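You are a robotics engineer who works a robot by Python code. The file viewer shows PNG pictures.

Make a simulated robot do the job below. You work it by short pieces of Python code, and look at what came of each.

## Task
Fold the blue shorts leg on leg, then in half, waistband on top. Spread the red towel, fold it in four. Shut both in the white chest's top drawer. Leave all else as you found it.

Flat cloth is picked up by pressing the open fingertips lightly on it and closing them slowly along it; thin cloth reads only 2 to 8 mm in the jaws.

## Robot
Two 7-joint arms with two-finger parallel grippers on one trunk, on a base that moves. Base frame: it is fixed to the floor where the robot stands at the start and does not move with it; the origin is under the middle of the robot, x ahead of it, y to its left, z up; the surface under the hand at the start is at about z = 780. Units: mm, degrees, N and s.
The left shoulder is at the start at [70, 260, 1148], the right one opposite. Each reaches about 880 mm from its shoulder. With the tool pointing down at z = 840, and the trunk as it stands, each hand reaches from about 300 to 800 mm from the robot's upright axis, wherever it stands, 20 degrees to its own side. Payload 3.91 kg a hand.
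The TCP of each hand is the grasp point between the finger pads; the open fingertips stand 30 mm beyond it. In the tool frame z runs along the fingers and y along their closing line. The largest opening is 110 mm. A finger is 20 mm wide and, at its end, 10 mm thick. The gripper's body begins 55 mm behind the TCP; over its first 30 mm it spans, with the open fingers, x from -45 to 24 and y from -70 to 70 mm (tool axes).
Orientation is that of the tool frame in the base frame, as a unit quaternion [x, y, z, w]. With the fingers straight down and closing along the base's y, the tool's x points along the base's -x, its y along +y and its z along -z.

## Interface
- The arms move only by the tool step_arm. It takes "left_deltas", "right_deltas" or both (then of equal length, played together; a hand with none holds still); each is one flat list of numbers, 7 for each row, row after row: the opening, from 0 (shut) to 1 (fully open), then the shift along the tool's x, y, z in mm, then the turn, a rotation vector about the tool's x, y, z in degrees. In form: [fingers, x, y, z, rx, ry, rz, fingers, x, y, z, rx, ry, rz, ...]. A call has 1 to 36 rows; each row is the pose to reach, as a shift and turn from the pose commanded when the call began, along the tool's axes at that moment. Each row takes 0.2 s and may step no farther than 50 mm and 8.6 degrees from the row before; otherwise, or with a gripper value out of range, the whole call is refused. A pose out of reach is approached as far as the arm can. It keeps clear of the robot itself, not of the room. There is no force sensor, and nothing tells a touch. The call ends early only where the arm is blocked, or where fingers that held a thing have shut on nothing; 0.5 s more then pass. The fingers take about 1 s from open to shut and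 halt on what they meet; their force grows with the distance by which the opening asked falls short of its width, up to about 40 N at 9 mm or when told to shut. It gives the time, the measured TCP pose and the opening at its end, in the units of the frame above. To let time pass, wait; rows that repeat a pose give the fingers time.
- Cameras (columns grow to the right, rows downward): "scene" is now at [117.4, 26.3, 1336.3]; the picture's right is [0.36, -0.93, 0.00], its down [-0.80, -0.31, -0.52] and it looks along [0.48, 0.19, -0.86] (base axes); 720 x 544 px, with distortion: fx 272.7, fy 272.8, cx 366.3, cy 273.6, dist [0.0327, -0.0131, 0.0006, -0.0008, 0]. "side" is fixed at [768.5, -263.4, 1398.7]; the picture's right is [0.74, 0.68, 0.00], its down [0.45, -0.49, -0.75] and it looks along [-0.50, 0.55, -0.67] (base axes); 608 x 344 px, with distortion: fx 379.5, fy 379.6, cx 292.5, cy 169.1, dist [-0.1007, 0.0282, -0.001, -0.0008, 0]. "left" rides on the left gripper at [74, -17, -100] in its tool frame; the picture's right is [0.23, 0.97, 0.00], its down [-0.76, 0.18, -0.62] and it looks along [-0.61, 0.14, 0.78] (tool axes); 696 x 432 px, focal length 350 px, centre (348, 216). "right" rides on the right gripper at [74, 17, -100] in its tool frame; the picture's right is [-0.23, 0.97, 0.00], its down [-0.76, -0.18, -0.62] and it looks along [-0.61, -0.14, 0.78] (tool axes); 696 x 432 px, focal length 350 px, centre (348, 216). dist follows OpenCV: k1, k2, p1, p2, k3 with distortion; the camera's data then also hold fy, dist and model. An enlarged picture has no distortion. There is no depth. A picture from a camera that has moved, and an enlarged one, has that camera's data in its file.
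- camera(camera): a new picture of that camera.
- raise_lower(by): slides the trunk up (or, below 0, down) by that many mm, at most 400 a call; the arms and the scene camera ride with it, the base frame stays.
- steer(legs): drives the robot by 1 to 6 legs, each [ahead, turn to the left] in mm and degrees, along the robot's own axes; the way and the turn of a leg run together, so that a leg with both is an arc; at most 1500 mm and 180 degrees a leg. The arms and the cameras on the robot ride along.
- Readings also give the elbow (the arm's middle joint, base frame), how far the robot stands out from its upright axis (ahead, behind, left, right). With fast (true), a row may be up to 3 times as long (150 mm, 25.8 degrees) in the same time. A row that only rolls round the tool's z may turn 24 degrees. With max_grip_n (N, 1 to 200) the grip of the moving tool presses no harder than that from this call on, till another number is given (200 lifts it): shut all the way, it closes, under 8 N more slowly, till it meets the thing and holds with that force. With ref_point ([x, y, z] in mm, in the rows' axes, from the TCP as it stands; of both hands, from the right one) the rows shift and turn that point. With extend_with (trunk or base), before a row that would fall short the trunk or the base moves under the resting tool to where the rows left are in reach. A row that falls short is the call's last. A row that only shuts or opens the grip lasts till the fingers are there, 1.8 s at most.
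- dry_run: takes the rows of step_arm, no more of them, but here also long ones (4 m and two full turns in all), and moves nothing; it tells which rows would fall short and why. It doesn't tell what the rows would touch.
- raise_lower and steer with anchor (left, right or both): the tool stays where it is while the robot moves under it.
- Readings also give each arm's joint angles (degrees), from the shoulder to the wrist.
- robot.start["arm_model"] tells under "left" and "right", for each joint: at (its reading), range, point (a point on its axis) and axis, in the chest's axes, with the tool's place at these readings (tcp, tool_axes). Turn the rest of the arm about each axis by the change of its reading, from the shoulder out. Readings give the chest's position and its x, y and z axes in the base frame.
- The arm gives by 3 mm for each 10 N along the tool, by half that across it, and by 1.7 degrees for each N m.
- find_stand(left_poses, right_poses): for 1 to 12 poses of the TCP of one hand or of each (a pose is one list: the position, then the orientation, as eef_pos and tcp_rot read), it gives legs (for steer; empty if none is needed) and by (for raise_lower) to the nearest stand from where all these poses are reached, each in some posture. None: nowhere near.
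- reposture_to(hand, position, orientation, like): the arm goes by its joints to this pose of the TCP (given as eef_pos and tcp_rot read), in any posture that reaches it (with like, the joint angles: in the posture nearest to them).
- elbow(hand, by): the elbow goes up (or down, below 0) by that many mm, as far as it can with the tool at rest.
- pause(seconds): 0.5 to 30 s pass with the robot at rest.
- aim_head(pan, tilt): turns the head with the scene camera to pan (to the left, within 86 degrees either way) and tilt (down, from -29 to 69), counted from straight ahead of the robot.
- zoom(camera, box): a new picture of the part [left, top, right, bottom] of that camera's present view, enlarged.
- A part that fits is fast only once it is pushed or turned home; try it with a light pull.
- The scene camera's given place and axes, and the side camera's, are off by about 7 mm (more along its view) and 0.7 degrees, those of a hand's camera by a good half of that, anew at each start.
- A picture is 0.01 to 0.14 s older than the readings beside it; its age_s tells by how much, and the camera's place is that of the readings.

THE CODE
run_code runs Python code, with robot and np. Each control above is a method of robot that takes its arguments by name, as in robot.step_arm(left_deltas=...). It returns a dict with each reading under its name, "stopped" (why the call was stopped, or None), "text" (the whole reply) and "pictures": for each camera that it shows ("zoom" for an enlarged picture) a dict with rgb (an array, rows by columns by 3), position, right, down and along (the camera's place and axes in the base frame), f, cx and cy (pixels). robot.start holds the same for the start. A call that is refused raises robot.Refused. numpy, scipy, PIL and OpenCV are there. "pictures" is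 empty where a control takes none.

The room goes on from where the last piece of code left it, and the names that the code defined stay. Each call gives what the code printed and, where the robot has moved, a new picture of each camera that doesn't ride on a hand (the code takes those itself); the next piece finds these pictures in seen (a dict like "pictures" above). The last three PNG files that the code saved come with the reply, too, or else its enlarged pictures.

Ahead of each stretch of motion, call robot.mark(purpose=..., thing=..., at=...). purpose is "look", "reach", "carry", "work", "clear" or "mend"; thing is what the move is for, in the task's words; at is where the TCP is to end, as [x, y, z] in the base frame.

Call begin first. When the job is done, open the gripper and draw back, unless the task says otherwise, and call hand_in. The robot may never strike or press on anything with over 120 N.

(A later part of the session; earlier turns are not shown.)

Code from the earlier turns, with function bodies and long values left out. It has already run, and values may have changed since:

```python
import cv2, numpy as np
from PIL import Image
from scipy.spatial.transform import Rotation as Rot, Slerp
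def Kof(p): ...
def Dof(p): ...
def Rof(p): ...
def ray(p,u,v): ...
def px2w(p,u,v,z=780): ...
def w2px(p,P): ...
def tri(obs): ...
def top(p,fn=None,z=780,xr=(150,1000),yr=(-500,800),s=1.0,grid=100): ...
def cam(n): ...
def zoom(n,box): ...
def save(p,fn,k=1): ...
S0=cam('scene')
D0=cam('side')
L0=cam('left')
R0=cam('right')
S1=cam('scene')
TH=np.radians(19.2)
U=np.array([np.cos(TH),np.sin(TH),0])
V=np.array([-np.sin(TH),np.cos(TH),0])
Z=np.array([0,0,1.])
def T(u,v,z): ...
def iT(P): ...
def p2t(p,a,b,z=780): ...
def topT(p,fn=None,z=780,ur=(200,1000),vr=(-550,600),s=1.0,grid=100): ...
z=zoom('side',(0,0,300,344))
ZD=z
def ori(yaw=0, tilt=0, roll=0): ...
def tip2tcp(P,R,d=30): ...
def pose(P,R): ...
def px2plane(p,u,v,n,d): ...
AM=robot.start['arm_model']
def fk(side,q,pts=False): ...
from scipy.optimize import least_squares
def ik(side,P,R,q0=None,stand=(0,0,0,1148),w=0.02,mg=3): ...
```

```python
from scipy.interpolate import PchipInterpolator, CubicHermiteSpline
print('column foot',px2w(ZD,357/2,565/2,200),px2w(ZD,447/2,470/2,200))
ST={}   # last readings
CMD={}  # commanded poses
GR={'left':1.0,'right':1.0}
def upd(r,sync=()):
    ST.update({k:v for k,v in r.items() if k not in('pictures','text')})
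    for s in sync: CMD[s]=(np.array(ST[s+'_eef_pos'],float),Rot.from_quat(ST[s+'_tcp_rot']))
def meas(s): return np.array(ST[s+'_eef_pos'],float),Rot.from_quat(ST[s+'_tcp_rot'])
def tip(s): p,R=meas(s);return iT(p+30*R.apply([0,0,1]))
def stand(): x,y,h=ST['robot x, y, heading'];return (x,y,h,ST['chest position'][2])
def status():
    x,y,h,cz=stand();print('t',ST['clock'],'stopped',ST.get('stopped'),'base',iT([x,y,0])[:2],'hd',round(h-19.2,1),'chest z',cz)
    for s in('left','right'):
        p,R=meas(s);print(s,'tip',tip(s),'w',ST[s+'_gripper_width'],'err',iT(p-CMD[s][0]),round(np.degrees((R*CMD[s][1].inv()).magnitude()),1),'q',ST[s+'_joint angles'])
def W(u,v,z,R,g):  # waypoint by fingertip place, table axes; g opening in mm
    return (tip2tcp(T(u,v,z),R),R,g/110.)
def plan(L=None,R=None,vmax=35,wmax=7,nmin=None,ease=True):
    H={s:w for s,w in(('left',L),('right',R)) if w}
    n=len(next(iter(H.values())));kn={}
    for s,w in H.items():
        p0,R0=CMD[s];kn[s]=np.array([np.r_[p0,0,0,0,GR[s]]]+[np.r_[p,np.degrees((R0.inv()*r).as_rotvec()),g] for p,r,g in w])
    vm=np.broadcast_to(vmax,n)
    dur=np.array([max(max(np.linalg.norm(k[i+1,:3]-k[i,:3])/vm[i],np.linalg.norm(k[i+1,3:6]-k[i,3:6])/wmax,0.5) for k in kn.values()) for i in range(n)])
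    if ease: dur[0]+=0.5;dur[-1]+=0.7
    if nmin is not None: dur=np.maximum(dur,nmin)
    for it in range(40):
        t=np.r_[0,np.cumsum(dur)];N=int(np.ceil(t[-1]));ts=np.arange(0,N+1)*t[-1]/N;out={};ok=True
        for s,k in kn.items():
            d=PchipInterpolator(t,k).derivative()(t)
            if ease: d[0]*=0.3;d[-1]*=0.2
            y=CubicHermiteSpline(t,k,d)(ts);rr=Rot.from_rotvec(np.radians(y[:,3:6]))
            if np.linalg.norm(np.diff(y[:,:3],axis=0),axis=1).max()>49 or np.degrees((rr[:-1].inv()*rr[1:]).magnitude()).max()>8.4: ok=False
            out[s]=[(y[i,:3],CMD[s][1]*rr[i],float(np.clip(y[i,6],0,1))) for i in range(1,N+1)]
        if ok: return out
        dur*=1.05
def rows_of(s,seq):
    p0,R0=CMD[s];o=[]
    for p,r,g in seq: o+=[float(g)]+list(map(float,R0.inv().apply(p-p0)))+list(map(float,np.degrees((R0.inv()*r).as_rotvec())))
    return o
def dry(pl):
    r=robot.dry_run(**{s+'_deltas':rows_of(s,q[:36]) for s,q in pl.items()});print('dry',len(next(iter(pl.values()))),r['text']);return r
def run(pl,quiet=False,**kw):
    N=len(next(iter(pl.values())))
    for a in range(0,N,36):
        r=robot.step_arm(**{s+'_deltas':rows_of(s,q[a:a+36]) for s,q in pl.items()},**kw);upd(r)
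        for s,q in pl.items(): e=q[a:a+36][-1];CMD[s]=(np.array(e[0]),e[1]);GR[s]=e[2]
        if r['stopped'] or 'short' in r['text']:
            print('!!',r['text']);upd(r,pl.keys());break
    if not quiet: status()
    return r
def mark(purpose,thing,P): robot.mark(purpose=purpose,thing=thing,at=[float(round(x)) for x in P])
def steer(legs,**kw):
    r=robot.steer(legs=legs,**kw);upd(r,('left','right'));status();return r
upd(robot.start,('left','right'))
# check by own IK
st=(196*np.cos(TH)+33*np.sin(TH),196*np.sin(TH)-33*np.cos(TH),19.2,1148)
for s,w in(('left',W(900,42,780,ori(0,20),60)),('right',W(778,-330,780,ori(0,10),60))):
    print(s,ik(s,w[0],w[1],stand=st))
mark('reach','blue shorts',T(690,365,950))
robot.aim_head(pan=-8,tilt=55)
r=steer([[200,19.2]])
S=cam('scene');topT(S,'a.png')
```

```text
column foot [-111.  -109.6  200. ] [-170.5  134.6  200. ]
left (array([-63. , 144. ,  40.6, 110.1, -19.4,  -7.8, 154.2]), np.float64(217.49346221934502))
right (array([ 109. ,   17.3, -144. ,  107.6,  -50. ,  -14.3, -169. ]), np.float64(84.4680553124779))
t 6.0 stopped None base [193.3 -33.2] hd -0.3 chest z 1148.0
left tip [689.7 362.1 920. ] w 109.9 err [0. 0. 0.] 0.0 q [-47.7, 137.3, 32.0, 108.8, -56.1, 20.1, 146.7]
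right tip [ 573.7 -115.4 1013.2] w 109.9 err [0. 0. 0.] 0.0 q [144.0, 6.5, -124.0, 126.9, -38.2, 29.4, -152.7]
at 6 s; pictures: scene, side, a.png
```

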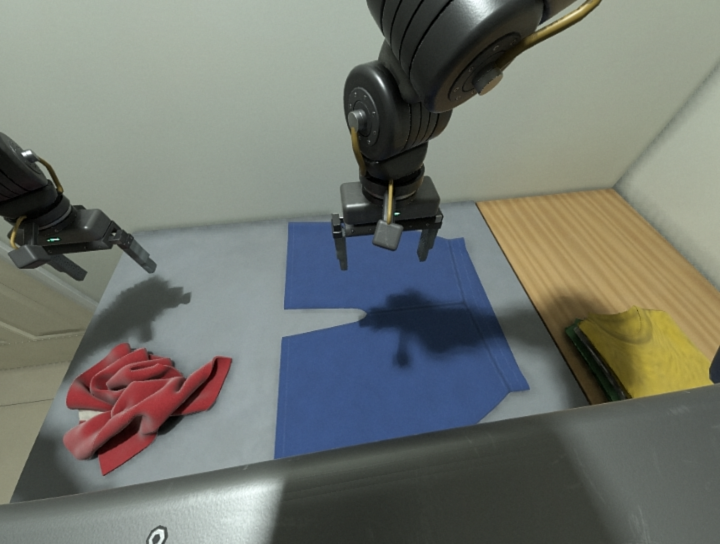

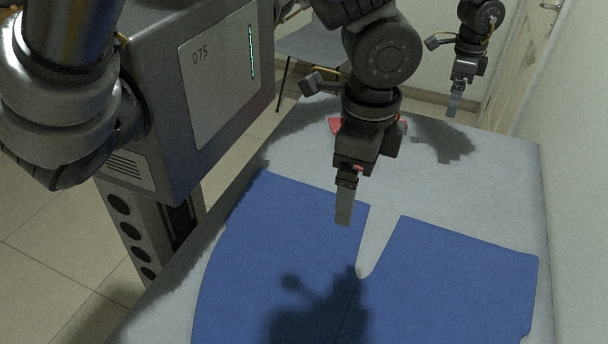

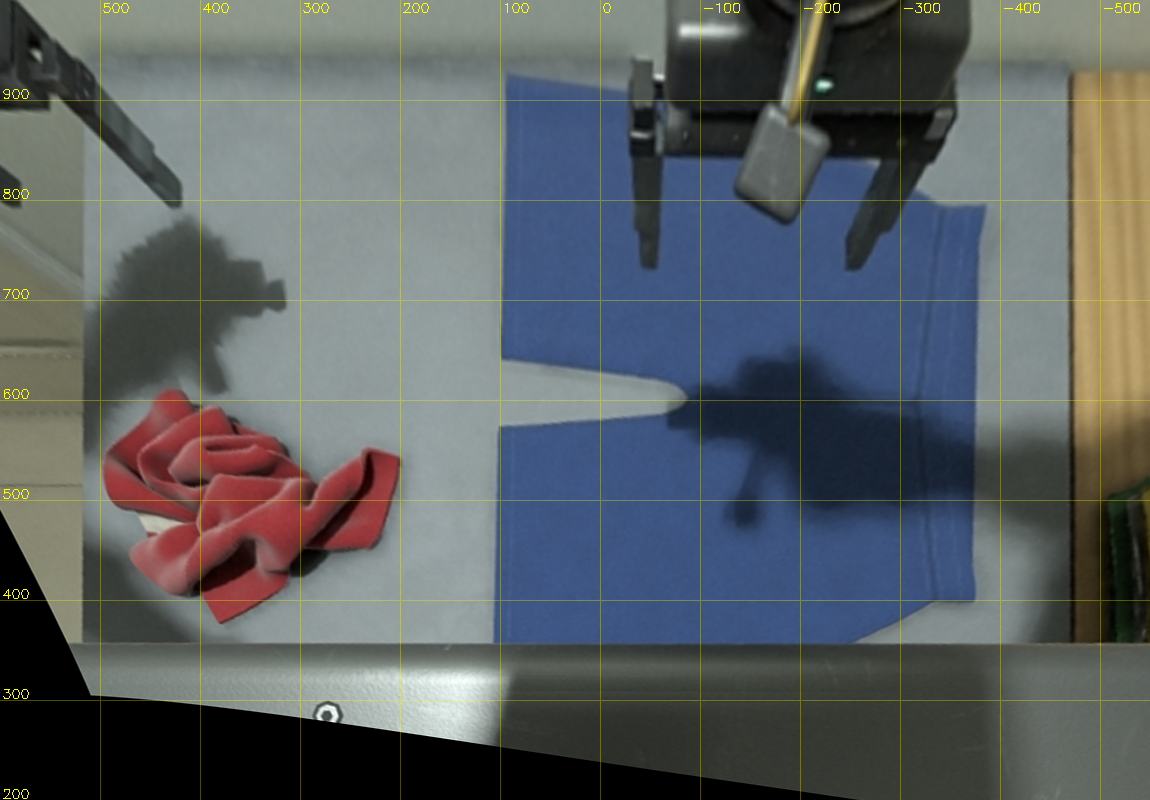

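```python
rng=np.random.default_rng(0)
def iks(side,P,R,st=None,n=25):
    st=st or stand();rg=np.array(AM[side]['range'],float);o=[]
    for i in range(n):
        q,e=ik(side,P,R,rng.uniform(rg[:,0],rg[:,1]),st,w=0.002)
        if e<2:
            el=fk(side,q,True)[2][3];o.append((np.min(np.minimum(q-rg[:,0],rg[:,1]-q)),q,el))
    o.sort(key=lambda a:-a[0]);return o
wl=W(900,42,780,ori(0,20),60);wr=W(778,-330,780,ori(0,10),60)
for s,w in(('left',wl),('right',wr)):
    for m,q,el in iks(s,w[0],w[1])[:8]: print(s,round(m),q,el)
pl=plan(L=[W(880,42,840,ori(0,20),60),wl],R=[W(768,-330,840,ori(0,10),60),wr]);dry(pl)
```

```text
left 24 [  89.1    0.8 -113.    54.6  -59.5   -4.4  147.2] [448.3 236.9 -17.6]
left 14 [  94.5   -1.9 -128.4   58.4  -49.8    4.7  157.8] [447.5 222.9  10.5]
left 12 [ 77.5   2.7 -79.4  47.6 -72.4 -29.1 127.5] [441.4 247.6 -76.5]
left 10 [ 46.7 -12.5 -24.2  61.1  40.8 -90.5 -13.4] [ 356.   165.7 -230.8]
left 9 [ 63.3  -0.8 -36.8  45.8 -75.  -65.4 102.8] [ 418.9  236.4 -147.3]
left 9 [ 64.2  -0.4 -39.2  45.5 -75.4 -63.3 104.5] [ 420.8  237.8 -143. ]
left 8 [ 65.1  -0.  -41.9  45.3 -75.7 -60.9 106.3] [ 422.8  239.2 -138.1]
left 8 [ 69.5   1.5 -55.3  45.1 -75.9 -49.2 114.4] [ 431.   244.3 -115.6]
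right 24 [  97.4   34.5 -120.5   93.2  -58.2   -3.8  148. ] [ 396.2 -452.4   26.5]
right 16 [  90.    37.  -106.3   91.6  -67.8   -8.6  143.8] [ 389.8 -464.3   -8.7]
right 16 [  90.    37.  -106.3   91.6  -67.8   -8.6  143.8] [ 389.8 -464.4   -8.8]
right 9 [ 84.1  37.9 -95.4  90.3 -74.7 -12.5 141. ] [ 385.3 -468.4  -35.6]
right 8 [ 83.3  38.  -94.   90.1 -75.5 -13.1 140.6] [ 384.7 -468.6  -39.1]
right 3 [ 78.8  38.  -85.6  89.  -80.6 -16.4 138.7] [ 381.5 -468.6  -59.5]
right 3 [ 78.4  37.9 -85.   88.9 -81.  -16.7 138.6] [ 381.3 -468.5  -61.1]
right 3 [ 78.4  37.9 -84.9  88.9 -81.  -16.7 138.6] [ 381.3 -468.5  -61.1]
dry 14 left hand would fall short: row 5, 6, 7, 8, 9, 10, 11, 12, 13, 14 (row 5: joint 1, 2 at its end (1 is at the shoulder); short by 17.0 mm and 1.0 degrees; another posture of the arm reaches the last pose; with extend_with the robot looks for a place from which the rows are in reach)
right hand would fall short: row 6, 7, 8, 9, 10, 11, 12, 13, 14 (row 6: joint 3, 7 at its end (1 is at the shoulder); short by 32.0 mm and 1.0 degrees; another posture of the arm reaches the last pose; with extend_with the robot looks for a place from which the rows are in reach)
at 6 s; pictures: scene, side
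```

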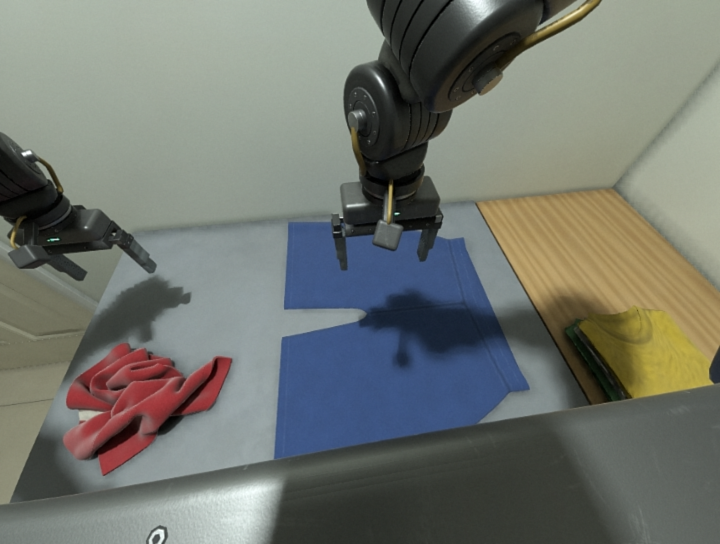

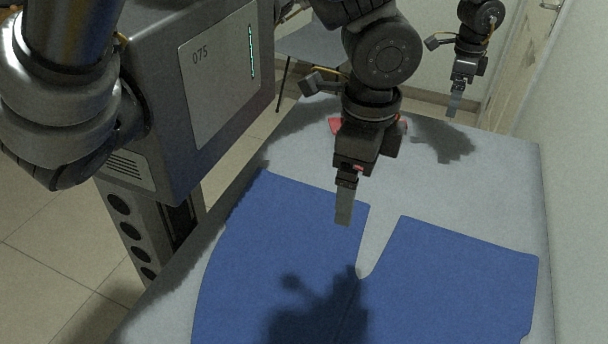

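```python
def stT(u,v,hd=0,cz=1148): p=T(u,v,0);return (p[0],p[1],19.2+hd,cz)
def ikc(side,P,R,q0,st,wc=3.0):
    # centred IK: keeps away from limits
    x,y,h,cz=st;Rb=Rot.from_euler('z',h,degrees=True)
    Pl=Rb.inv().apply(np.array(P)-[x,y,cz]);Rl=(Rb.inv()*R).as_matrix()
    rg=np.array(AM[side]['range'],float);q0=np.clip(np.array(q0,float),rg[:,0]+1.1,rg[:,1]-1.1)
    def f(q):
        p,Rt=fk(side,q);m=np.minimum(q-rg[:,0],rg[:,1]-q)
        return np.r_[p-Pl,200*Rot.from_matrix(Rt@Rl.T).as_rotvec(),0.01*(q-q0),wc*np.exp(-m/12)]
    s=least_squares(f,q0,bounds=(rg[:,0]+1,rg[:,1]-1),max_nfev=80);q=s.x
    return q,np.linalg.norm(s.fun[:6]),np.min(np.minimum(q-rg[:,0],rg[:,1]-q))
def track(side,ws,q,sts):
    for w,st in zip(ws,sts):
        q,e,m=ikc(side,w[0],w[1],q,st);print(side,iT(w[0]),'q',q,'err %.1f margin %.0f'%(e,m),'elbow',fk(side,q,True)[2][3])
    return q
a=stT(193,-33);b=stT(-65,-33)
qL=[89,1,-113,55,-60,-4,147];qR=[97,34,-120,93,-58,-4,148]
track('left',[W(870,42,860,ori(0,20),60),wl,W(800,45,930,ori(0,20),0),W(540,45,930,ori(0,20),0),W(305,55,790,ori(0,20),0),W(305,55,790,ori(0,0),0),W(305,55,790,ori(0,35),0)],qL,[a,a,a,b,b,b,b])
track('right',[W(760,-330,860,ori(0,10),60),wr,W(740,-330,900,ori(0,10),0),W(480,-330,900,ori(0,10),0),W(420,-330,790,ori(0,20),0),W(420,-330,790,ori(0,35),0)],qR,[a,a,a,b,b,b])
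print(robot.reposture_to.__doc__)
```

```text
left [859.7  42.  888.2] q [  98.1    4.9 -109.5   70.   -66.9   -4.3  156.3] err 0.0 margin 16 elbow [446.9 262.9  43.9]
left [889.7  42.  808.2] q [  88.2    0.5 -110.6   53.2  -60.7   -5.7  145.2] err 0.0 margin 23 elbow [447.9 234.4 -22.6]
left [789.7  45.  958.2] q [ 105.3   10.4 -102.1   91.5  -77.1   -4.9  171. ] err 0.3 margin 1 elbow [435.7 298.6  93.6]
left [529.7  45.  958.2] q [ 104.5   10.6 -100.7   91.8  -78.5   -5.7  171. ] err 0.4 margin 1 elbow [436.7 300.   89.2]
left [294.7  55.  818.2] q [ 63.4  29.  -81.5 131.3 -83.  -37.5 171. ] err 87.7 margin 1 elbow [ 381.   416.6 -150.7]
left [305.  55. 820.] q [ 77.5  20.7 -89.9 114.1 -83.   -4.8 171. ] err 64.8 margin 1 elbow [426.1 364.7 -78.8]
left [287.8  55.  814.6] q [  76.3    7.5 -140.   140.6   58.4 -114.    88.1] err 0.9 margin 1 elbow [ 431.3  289.4 -112.1]
right [ 754.8 -330.   889.5] q [ 108.4   37.1 -120.9  102.4  -63.4    1.2  153.7] err 0.0 margin 18 elbow [ 376.2 -467.6   85.3]
right [ 772.8 -330.   809.5] q [  96.3   35.4 -118.4   93.3  -59.7   -4.6  147.3] err 0.0 margin 24 elbow [ 393.6 -457.4   21.2]
right [ 734.8 -330.   929.5] q [ 115.    38.4 -122.   108.5  -65.1    4.3  157.6] err 0.0 margin 14 elbow [ 360.  -475.   117.5]
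right [ 474.8 -330.   929.5] q [ 115.2   38.5 -122.2  109.   -65.     4.2  158. ] err 0.0 margin 14 elbow [ 359.3 -475.6  118.3]
right [ 409.7 -330.   818.2] q [  95.1   46.1 -116.3  124.8  -63.7  -29.   164.2] err 0.1 margin 8 elbow [ 352.1 -513.8   11.4]
right [ 402.8 -330.   814.6] q [  90.3   48.5 -118.5  132.1  -58.6  -52.6  164.1] err 0.3 margin 8 elbow [ 340.8 -525.8  -13.5]
None
at 6 s; pictures: none, as the robot has not moved
```

```python
b=stT(-130,-33)
for yw in(-15,-25):
    o=ori(yw,20)
    track('left',[W(870,42,860,o,60),W(900,42,780,o,60),W(810,45,920,o,0),W(487,45,920,o,0),W(400,50,880,o,0),W(305,55,790,o,0),W(305,55,880,o,0)],qL,[a,a,a,b,b,b,b]);print()
o=ori(15,15)
track('right',[W(760,-330,860,o,60),W(778,-330,780,o,60),W(760,-330,880,o,0),W(437,-330,880,o,0),W(420,-330,790,o,0)],qR,[a,a,a,b,b])
S2=S
z=zoom('scene',(400,200,520,290));save(z,'a.png');Z2=z
z=zoom('side',(480,220,608,344));save(z,'b.png');Z3=z
z=zoom('scene',(250,190,350,265));save(z,'c.png');Z4=z
```

```text
left [860.1  44.7 888.2] q [ 100.3    7.6 -114.1   73.7  -58.6    0.2  143.4] err 0.0 margin 25 elbow [444.7 282.3  55.9]
left [890.1  44.7 808.2] q [  89.5    3.7 -113.5   57.3  -54.6   -1.3  132.3] err 0.0 margin 27 elbow [449.1 256.  -15.4]
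left [800.1  47.7 948.2] q [ 108.8   12.3 -111.3   92.6  -63.6   -0.6  155.9] err 0.0 margin 16 elbow [429.2 312.3 110.7]
left [477.1  47.7 948.2] q [ 108.9   12.2 -111.6   92.6  -63.4   -0.5  155.9] err 0.0 margin 16 elbow [429.  312.  111.5]
left [390.1  52.7 908.2] q [ 101.8   16.  -104.1  112.5  -72.4  -13.3  170.6] err 0.3 margin 1 elbow [435.4 335.4  69.2]
left [295.1  57.7 818.2] q [ 78.4  20.8 -93.  123.6 -83.  -30.8 171. ] err 27.3 margin 1 elbow [426.7 365.7 -74.7]
left [295.1  57.7 908.2] q [ 91.4  22.5 -88.9 127.1 -83.  -13.8 171. ] err 43.4 margin 1 elbow [431.  376.5   9.9]

left [860.7  46.3 888.2] q [ 100.4    9.5 -114.4   74.2  -55.6    2.6  132.7] err 0.0 margin 28 elbow [443.8 294.4  55.6]
left [890.7  46.3 808.2] q [  89.4    5.4 -113.5   57.8  -52.2    1.5  121.7] err 0.0 margin 28 elbow [449.  267.1 -15.7]
left [800.7  49.3 948.2] q [ 110.1   13.8 -114.2   93.3  -58.1    2.   145.7] err 0.0 margin 26 elbow [425.4 323.1 117.1]
left [477.7  49.3 948.2] q [ 110.6   13.7 -115.    93.4  -57.3    2.3  146. ] err 0.0 margin 26 elbow [424.8 322.1 119.5]
left [390.7  54.3 908.2] q [ 106.    17.3 -110.8  113.4  -62.5  -11.   159.5] err 0.0 margin 12 elbow [428.3 345.   91.6]
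left [295.7  59.3 818.2] q [  83.8   18.3 -100.3  126.6  -79.8  -31.4  171. ] err 4.7 margin 1 elbow [435.9 349.9 -44.7]
left [295.7  59.3 908.2] q [ 95.8  21.  -94.3 131.  -79.6 -15.5 171. ] err 18.7 margin 1 elbow [432.5 366.7  34.9]

right [ 752.5 -332.   889. ] q [ 107.8   41.9 -119.8  106.6  -59.3   -3.5  138. ] err 0.0 margin 25 elbow [ 359.9 -492.8   76.9]
right [ 770.5 -332.   809. ] q [  95.1   40.2 -116.7   97.5  -55.    -9.1  130.8] err 0.0 margin 29 elbow [ 376.7 -483.3   13.3]
right [ 752.5 -332.   909. ] q [ 110.7   41.8 -120.2  107.2  -60.3   -1.3  138.8] err 0.0 margin 24 elbow [ 355.9 -492.4   91.6]
right [ 429.5 -332.   909. ] q [ 111.    41.7 -120.6  107.2  -60.    -1.2  138.9] err 0.0 margin 24 elbow [ 355.9 -492.    92.7]
right [ 412.5 -332.   819. ] q [  97.3   43.2 -117.7  106.7  -56.3  -12.1  135.7] err 0.0 margin 28 elbow [ 363.9 -499.3   23. ]
at 6 s; pictures: a.png, b.png, c.png
```

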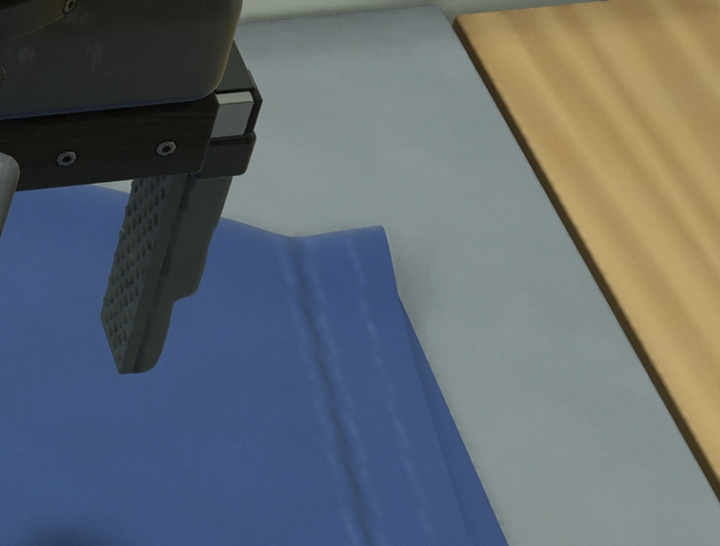

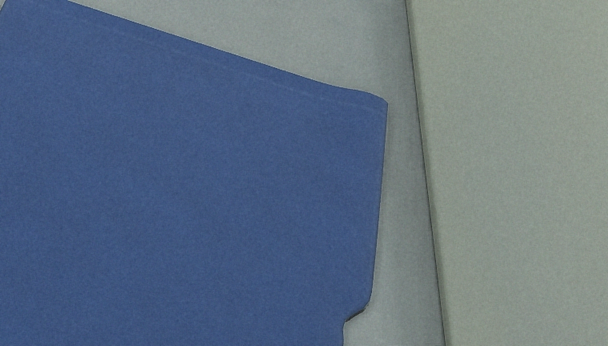

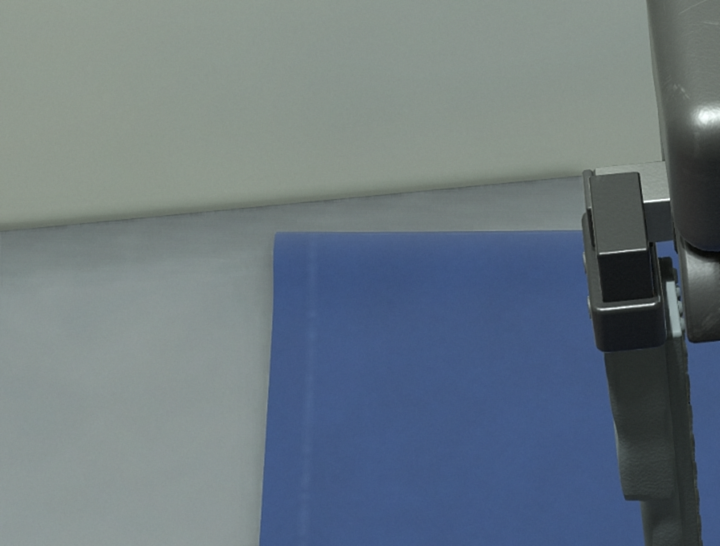

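```python
print('far waist',p2t(Z2,384,226,788),p2t(Z2,295,236,786),'far hem',p2t(Z4,275,233,786),p2t(Z3,387,102,786),'wall',p2t(Z4,300,201),p2t(Z3,420,150))
print('wood thing',p2t(ZD,100,166,0),p2t(ZD,40,143,0),'chair',p2t(ZD,310,116,0),p2t(ZD,395,106,0),'wall',p2t(ZD,260,64,0),p2t(ZD,480,113,0),p2t(ZD,5,158,0))
def O(yaw=0,tu=0,tv=0):
    # hand yawed about its own axis, then fingers leaned toward +u by tu and +v by tv
    lean=Rot.from_rotvec(np.radians([tv,-tu,0]))
    return Rot.from_euler('z',TH)*lean*Rot.from_euler('z',yaw,degrees=True)*Rot.from_quat([0,1,0,0])
def plan(L=None,R=None,vmax=35,wmax=7,nmin=None,ease=True):
    H={s:w for s,w in(('left',L),('right',R)) if w}
    n=len(next(iter(H.values())));kn={}
    for s,w in H.items():
        p0,R0=CMD[s];k=[np.r_[p0,0,0,0,GR[s]]]
        for p,r,g in w:
            rv=np.degrees((R0.inv()*r).as_rotvec());a=np.linalg.norm(rv)
            if a>60:
                alt=rv-360*rv/a
                if np.linalg.norm(alt-k[-1][3:6])<np.linalg.norm(rv-k[-1][3:6]): rv=alt
            k.append(np.r_[p,rv,g])
        kn[s]=np.array(k)
    vm=np.broadcast_to(vmax,n)
    dur=np.array([max(max(np.linalg.norm(k[i+1,:3]-k[i,:3])/vm[i],np.linalg.norm(k[i+1,3:6]-k[i,3:6])/wmax,0.5) for k in kn.values()) for i in range(n)])
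    if ease: dur[0]+=0.5;dur[-1]+=0.7
    if nmin is not None: dur=np.maximum(dur,nmin)
    for it in range(40):
        t=np.r_[0,np.cumsum(dur)];N=int(np.ceil(t[-1]));ts=np.arange(0,N+1)*t[-1]/N;out={};ok=True
        for s,k in kn.items():
            d=PchipInterpolator(t,k).derivative()(t)
            if ease: d[0]*=0.3;d[-1]*=0.2
            y=CubicHermiteSpline(t,k,d)(ts);rr=Rot.from_rotvec(np.radians(y[:,3:6]))
            if np.linalg.norm(np.diff(y[:,:3],axis=0),axis=1).max()>49 or np.degrees((rr[:-1].inv()*rr[1:]).magnitude()).max()>8.4: ok=False
            out[s]=[(y[i,:3],CMD[s][1]*rr[i],float(np.clip(y[i,6],0,1))) for i in range(1,N+1)]
        if ok: return out
        dur*=1.04
def world(side,q,st=None):
    x,y,h,cz=st or stand();Rb=Rot.from_euler('z',h,degrees=True);p,Rt,o,a=fk(side,q,True);c=np.array([x,y,cz])
    return iT(Rb.apply(p+30*Rt[:,2])+c),iT(Rb.apply(Rt[:,2])),iT(Rb.apply(o[3])+c)
oL=ori(-18,20)
wpre=W(820,70,900,oL,60)
qt,e,m=ikc('left',wpre[0],wpre[1],qL,stand());print(qt,e,m)
q0=np.array(ST['left_joint angles'])
for s in np.linspace(0,1,9): print(*world('left',q0+s*(qt-q0)))
pl=plan(R=[W(690,-230,930,O(-95,5),80),W(760,-330,850,O(-180,8),60)]);dry(pl)
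```

```text
far waist [ 787.3 -382.4  788. ] [ 789.  -341.9  786. ] far hem [918.2  91.5 786. ] [924.3  78.9 786. ] wall [941.7  83.3 780. ] [946.3  47.8 780. ]
wood thing [-1221.4   433.2     0. ] [-1761.8   444.8     0. ] chair [-298.9 1416.     0. ] [ 220.2 1784.3    0. ] wall [-1054.8  1991.6     0. ] [ 804.6 1933.6    0. ] [-1816.8   257.6     0. ]
[ 107.4   16.  -114.    92.7  -59.8   -1.4  149.6] 0.009271953946186021 22.447112557611007
[686.7 363.4 919.7] [ 0.  0. -1.] [ 497.3  469.6 1323.4]
[656.5 495.1 944.4] [ 0.1 -0.  -1. ] [ 391.1  542.2 1316.6]
[614.  548.4 903.4] [ 0.2 -0.1 -1. ] [ 313.7  588.7 1250.3]
[610.  514.6 829.2] [ 0.3 -0.3 -0.9] [ 294.6  604.8 1153.5]
[649.6 411.8 774.1] [ 0.3 -0.5 -0.8] [ 340.   589.5 1067. ]
[702.  278.2 765. ] [ 0.2 -0.6 -0.8] [ 431.   545.4 1027.1]
[741.2 158.1 791.6] [ 0.1 -0.6 -0.8] [ 531.9  477.9 1051.3]
[772.8  84.9 834.1] [ 0.1 -0.4 -0.9] [ 604.7  394.1 1133.4]
[820.  70. 900.] [ 0.3 -0.1 -0.9] [ 623.1  301.7 1247.3]
dry 27 every row is in reach
at 6 s; pictures: scene, side
```

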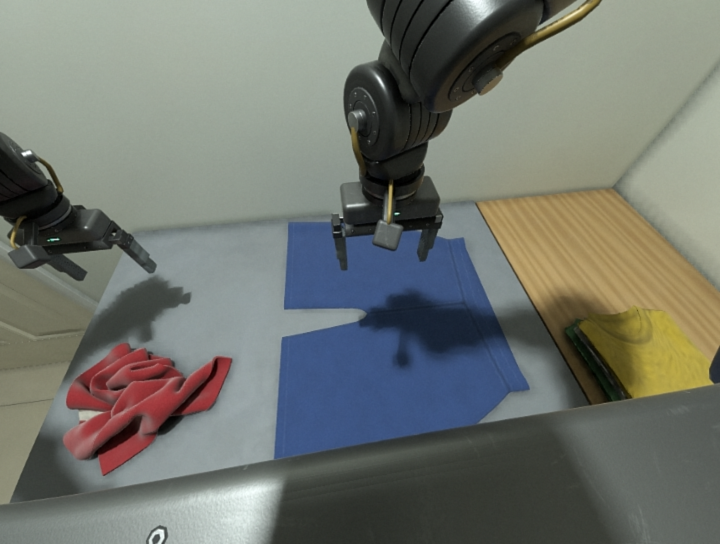

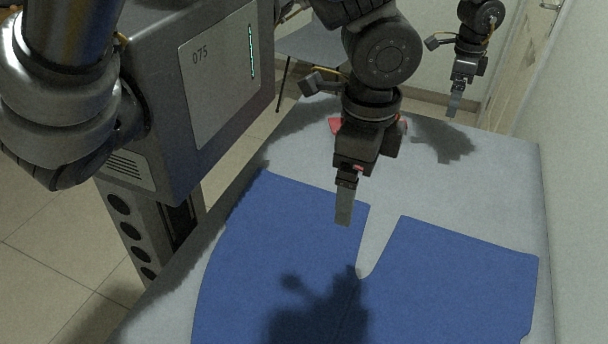

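```python
mark('reach','blue shorts',T(770,-335,880))
run(plan(R=[W(690,-230,930,O(-95,5),80),W(762,-335,850,O(-180,8),60)]))
wpre=W(760,100,940,oL,110)
qt,e,m=ikc('left',wpre[0],wpre[1],qL,stand());print(qt,e,m)
mark('reach','blue shorts',wpre[0])
try:
    r=robot.reposture_to(hand='left',position=list(map(float,wpre[0])),orientation=list(map(float,oL.as_quat())),like=list(map(float,qt)));upd(r,('left',));print(r['text'][:200]);status()
except robot.Refused as ex: print('refused',ex)
R1=cam('right');save(R1,'a.png');L1=cam('left');save(L1,'b.png')
```

```text
t 11.7 stopped None base [193.3 -33.2] hd -0.3 chest z 1147.9
left tip [690.5 362.4 919.4] w 109.9 err [ 0.8  0.2 -0.6] 0.0 q [-47.7, 137.3, 32.0, 108.8, -56.1, 20.1, 146.6]
right tip [ 761.9 -335.   849.3] w 61.9 err [-0.2 -0.  -0.7] 0.1 q [107.8, 36.1, -122.5, 100.4, -62.3, 3.2, -27.6]
[ 114.3   23.  -112.5  110.   -63.1   -1.9  158.7] 0.038613152049699694 13.29632607409087
clock: 17.5
left_eef_pos: [675.3, 344.3, 968.2]
left_tcp_rot: [-0.011, 0.985, 0.004, 0.173]
left_gripper_width: 109.9
left_joint angles: [113.4, 23.4, -110.7, 110.6, -65.1, -2.5, 159.1]
left_elbow: [4
t 17.5 stopped None base [193.3 -33.2] hd -0.3 chest z 1147.8
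left tip [760.7 100.  940. ] w 109.9 err [0. 0. 0.] 0.0 q [113.4, 23.4, -110.7, 110.6, -65.1, -2.5, 159.1]
right tip [ 762.7 -334.7  849.5] w 61.9 err [ 0.7  0.2 -0.5] 0.2 q [108.5, 35.7, -123.7, 100.3, -61.4, 3.6, -27.5]
at 18 s; pictures: scene, side, a.png, b.png
```

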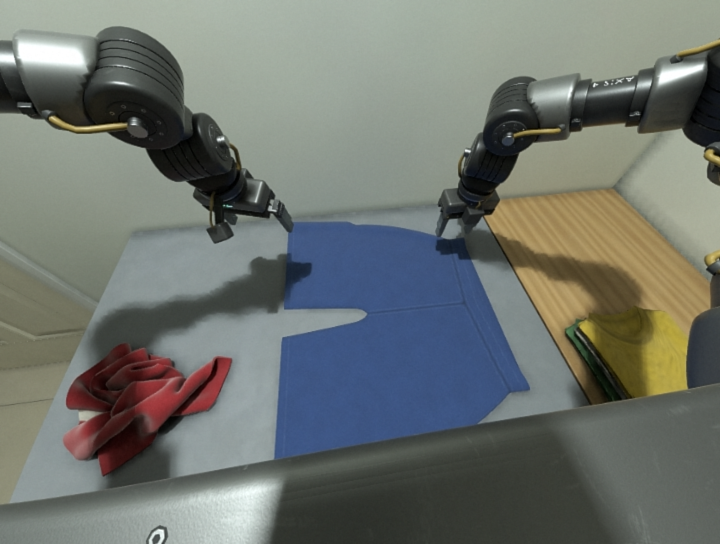

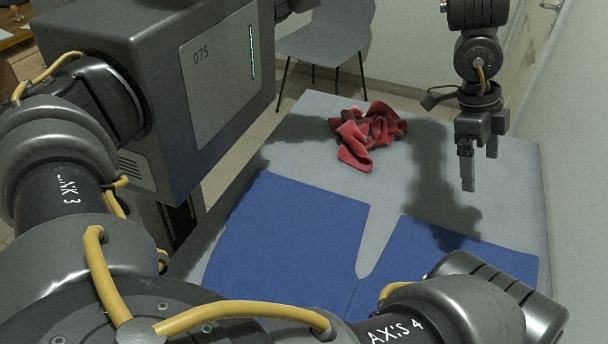

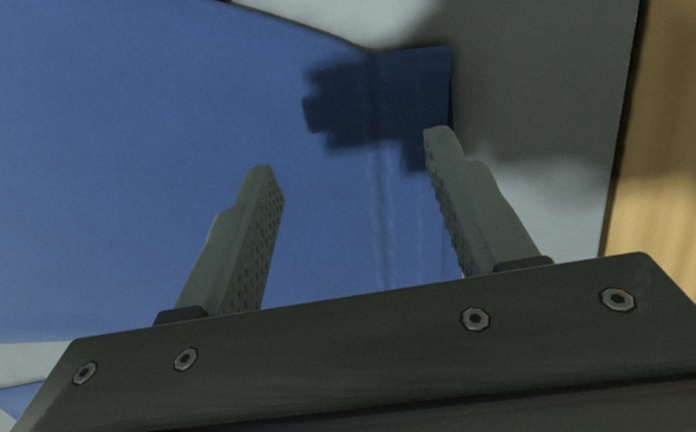

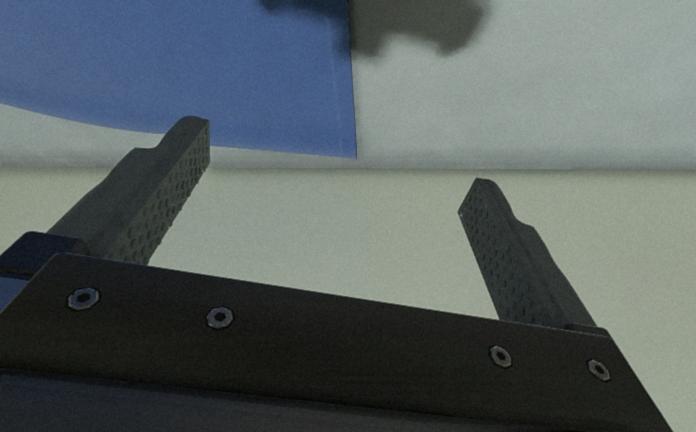

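```python
def triT(obs): X,e=tri(obs);return iT(X),np.round(e,1)
print('waist',triT([(R1,451,45),(Z2,384,226)]),p2t(R1,451,45,785),p2t(R1,375,52,785))
print('hem',triT([(L1,357,159),(Z4,275,233),(Z3,387,102)]),p2t(L1,357,159,785),'wall',p2t(L1,357,169))
print('crotch',triT([(S0,400.5,228.5),(S2,367.5,315),(D0,360,279)]))
print('hem near in',triT([(S0,328,235),(S2,282,337.5)]),'waist near',triT([(S0,531,301.5),(S2,529.5,390)]))
def overlay(p,pts,fn,k=2):
    im=cv2.resize(np.ascontiguousarray(p['rgb']),None,fx=k,fy=k,interpolation=cv2.INTER_CUBIC)
    for a,b in w2px(p,pts): cv2.circle(im,(int((a+.5)*k),int((b+.5)*k)),3,(255,0,255),-1)
    Image.fromarray(im).save(fn)
def tips(s):
    p,R=meas(s);w=ST[s+'_gripper_width']/2
    return [p+R.apply([x,sg*y,30]) for x in(-10,10) for sg in(-1,1) for y in(w,w+10)]
overlay(R1,tips('right'),'a.png');overlay(L1,tips('left'),'b.png')
z=zoom('scene',(420,190,510,258));overlay(z,tips('right'),'c.png',1)
```

```text
waist (array([ 791.4, -390.4,  782.2]), array([4.2, 4.2])) [ 790.1 -393.8  785. ] [ 795.5 -354.6  785. ]
hem (array([926.2,  85.8, 783.6]), array([6.7, 7.8, 3.3])) [932.4  81.1 785. ] wall [955.1  79.1 780. ]
crotch (array([603. , -89.9, 770.2]), array([2.2, 0.4, 1.9]))
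hem near in (array([577.4, 103.8, 768.4]), array([0.2, 0.2])) waist near (array([ 397.4, -374.4,  776. ]), array([0.9, 0.9]))
at 18 s; pictures: a.png, b.png, c.png
```

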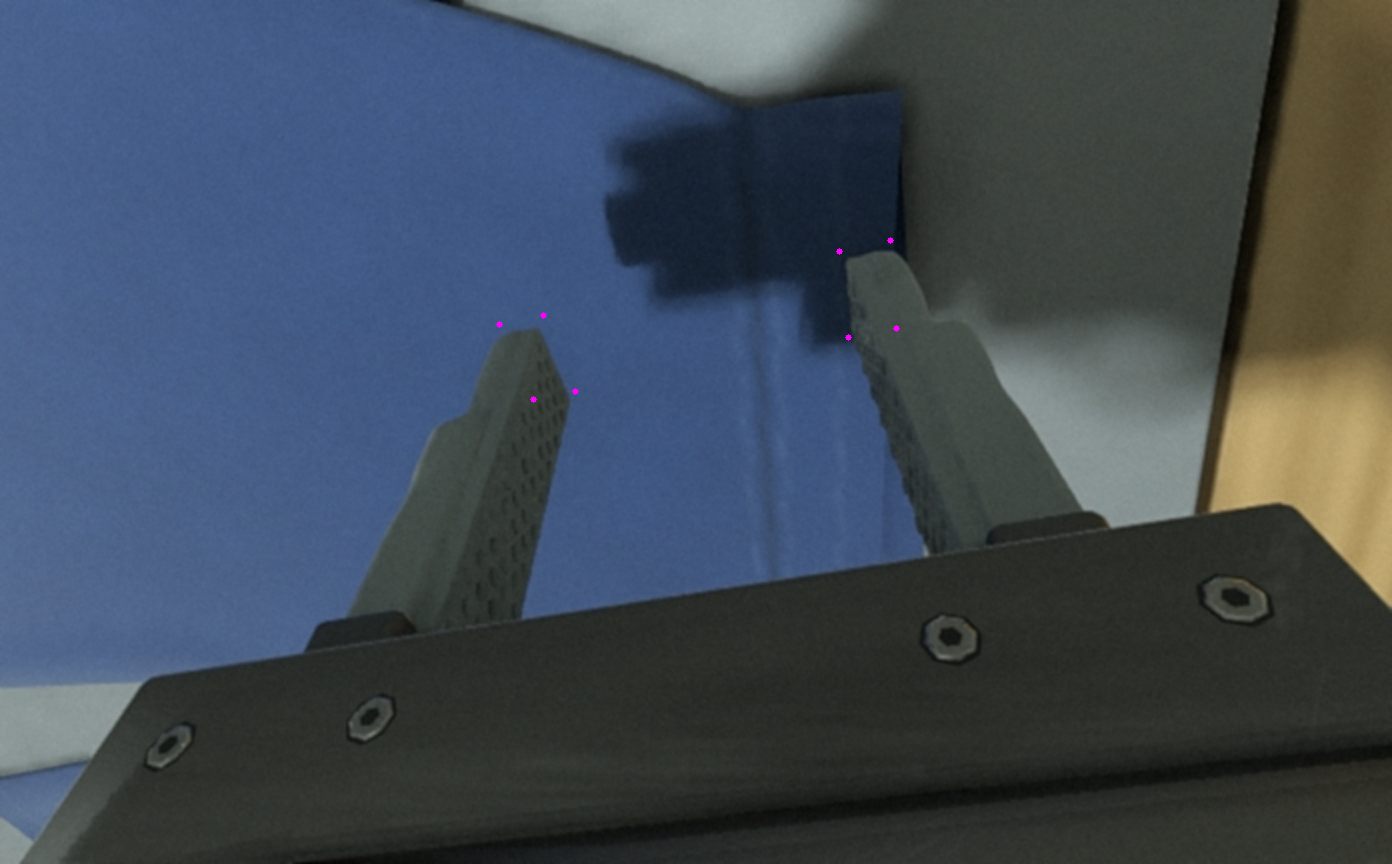

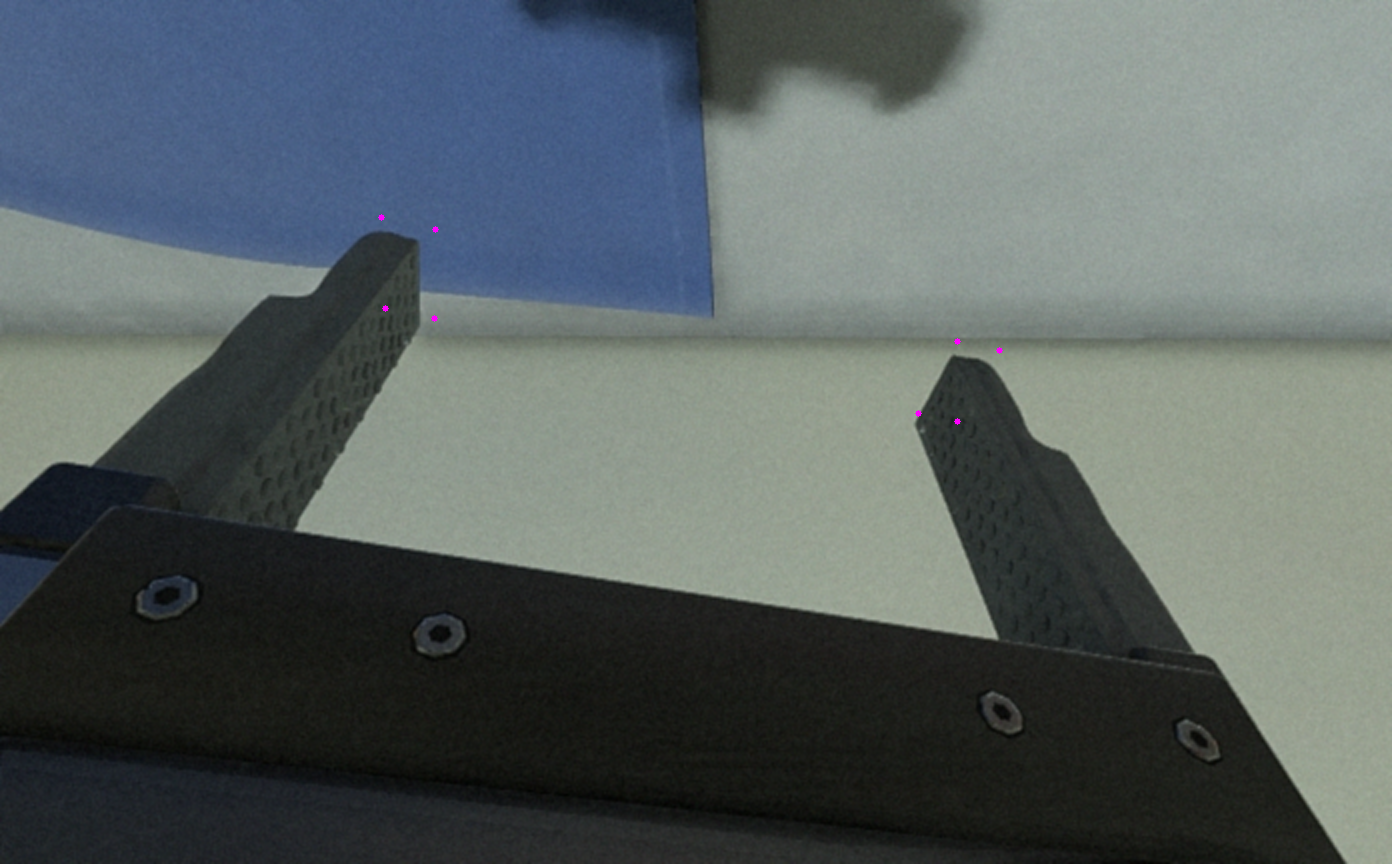

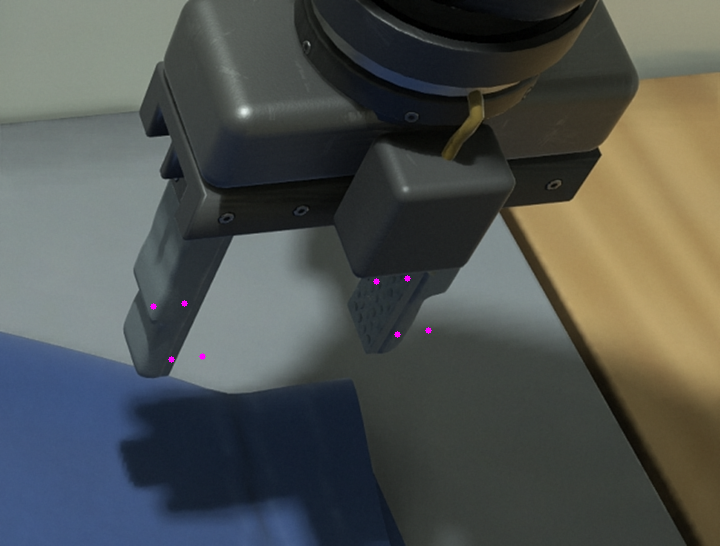

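```python
oL=ori(-16,22);oR=O(-180,8)
mark('reach','blue shorts',T(895,37,810))
pl=plan(L=[W(880,45,850,oL,64),W(905,37,802,oL,60),W(906,37,785,oL,60)],R=[W(770,-343,830,oR,60),W(777,-348,800,oR,60),W(777,-348,783,oR,60)],vmax=[35,25,8]);dry(pl)
run(pl)
R1=cam('right');save(R1,'a.png');L1=cam('left');save(L1,'b.png')
```

```text
dry 11 every row is in reach
t 20.6 stopped None base [193.3 -33.2] hd -0.3 chest z 1148.4
left tip [904.9  35.7 786.5] w 59.1 err [-1.1 -1.1  1.5] 0.5 q [92.3, 4.5, -119.0, 62.3, -49.2, -0.7, 136.7]
right tip [ 777.3 -348.1  784.2] w 60.2 err [0.4 0.1 1.2] 0.5 q [100.3, 34.6, -125.3, 92.6, -56.2, 0.3, -33.0]
at 21 s; pictures: scene, side, a.png, b.png
```

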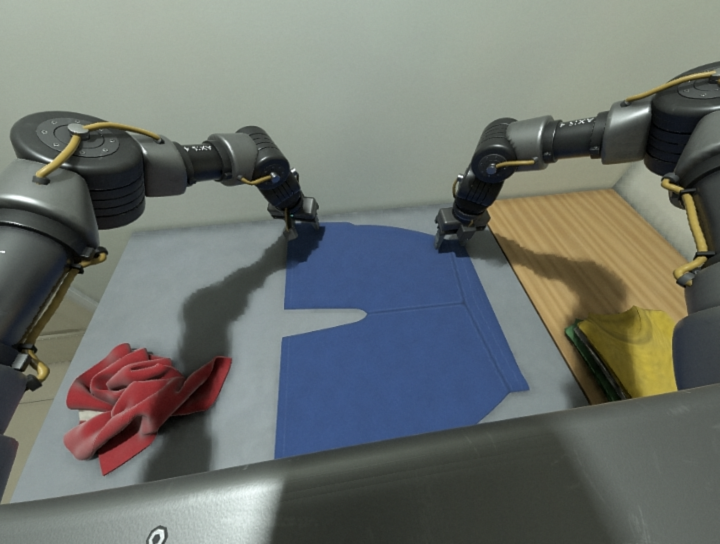

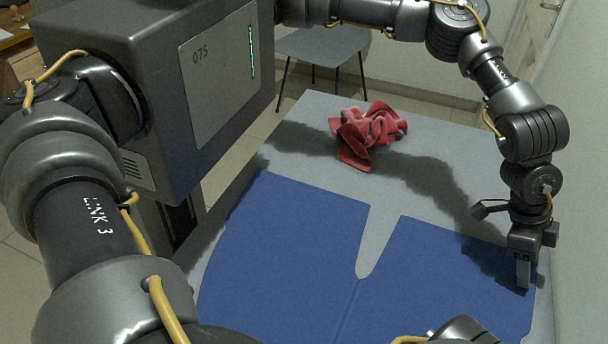

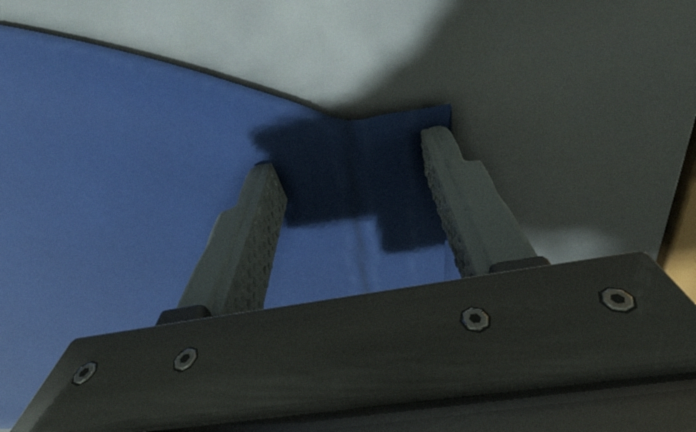

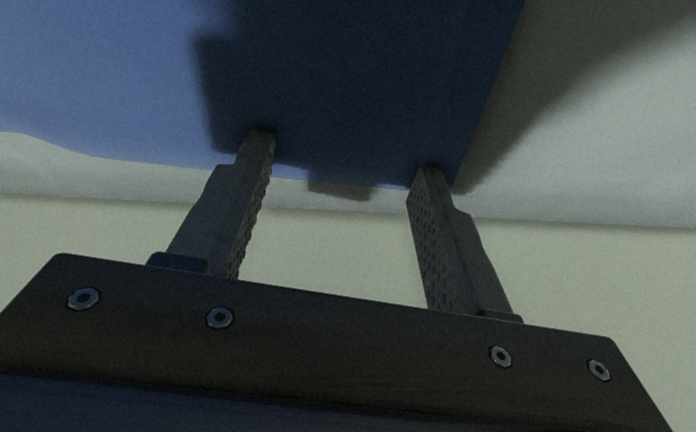

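```python
mark('work','blue shorts',T(895,37,809))
run(plan(L=[W(906,37,782,oL,60)],R=[W(777,-348,779.5,oR,60)]))
```

```text
t 21.1 stopped None base [193.3 -33.2] hd -0.3 chest z 1148.6
left tip [904.9  35.7 786.3] w 59.1 err [-1.3 -1.1  4.2] 0.5 q [92.1, 4.4, -119.0, 62.1, -49.1, -0.9, 136.6]
right tip [ 777.3 -348.3  783.9] w 60.2 err [ 0.3 -0.1  4.4] 0.5 q [100.1, 34.6, -125.3, 92.4, -56.1, 0.1, -33.1]
at 21 s; pictures: scene, side
```

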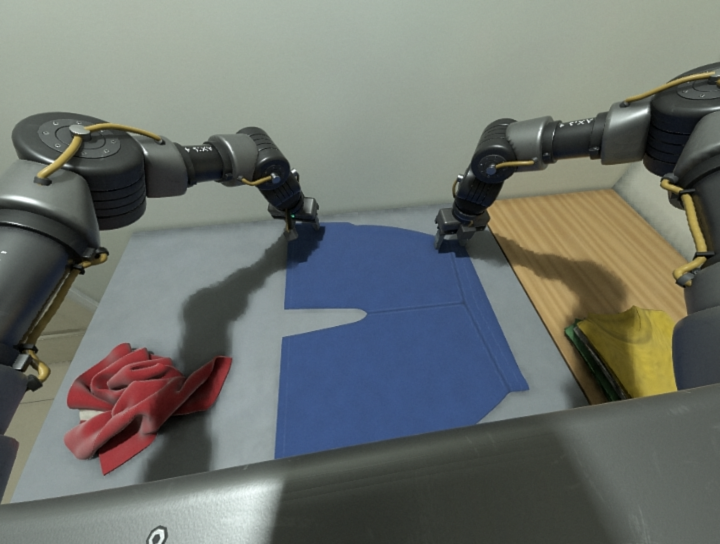

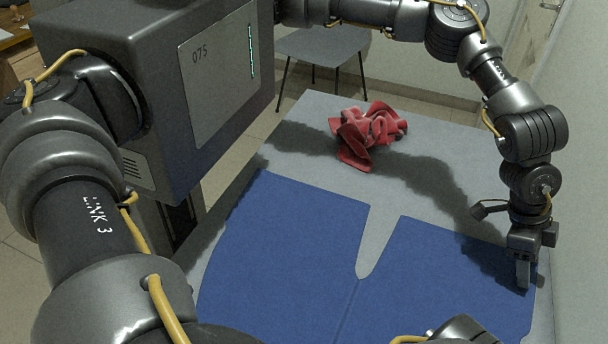

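```python
def lin(L=None,R=None,n=8):
    out={}
    for s,w in(('left',L),('right',R)):
        if w is None: continue
        p0,R0=CMD[s];rv=(R0.inv()*w[1]).as_rotvec()
        out[s]=[(p0+(w[0]-p0)*k/n,R0*Rot.from_rotvec(rv*k/n),GR[s]+(w[2]-GR[s])*k/n) for k in range(1,n+1)]
    return out
def cat(*pls): return {s:sum((p[s] for p in pls),[]) for s in pls[0]}
def closing(L=None,R=None,n=9,hold=2):
    # hold the given poses while the fingers close evenly
    out={}
    for s,w in(('left',L),('right',R)):
        if w is None: continue
        out[s]=[(w[0],w[1],GR[s]+(w[2]-GR[s])*min(1,k/n)) for k in range(1,n+hold+1)]
    return out
run(closing(L=W(906,37,784,oL,0),R=W(777,-348,781.5,oR,0)))
R1=cam('right');save(R1,'a.png');L1=cam('left');save(L1,'b.png');save(zoom('side',(470,210,590,320)),'c.png')
```

```text
t 25.5 stopped None base [193.3 -33.2] hd -0.3 chest z 1148.4
left tip [904.5  35.3 786.9] w 2.4 err [-1.4 -1.4  2.9] 0.6 q [92.1, 4.4, -118.6, 61.9, -49.4, -0.5, 136.5]
right tip [ 777.2 -347.   784.3] w 10.1 err [0.1 0.9 2.8] 0.3 q [100.1, 34.9, -125.0, 92.6, -56.0, 0.2, -33.2]
at 26 s; pictures: scene, side, a.png, b.png, c.png
```

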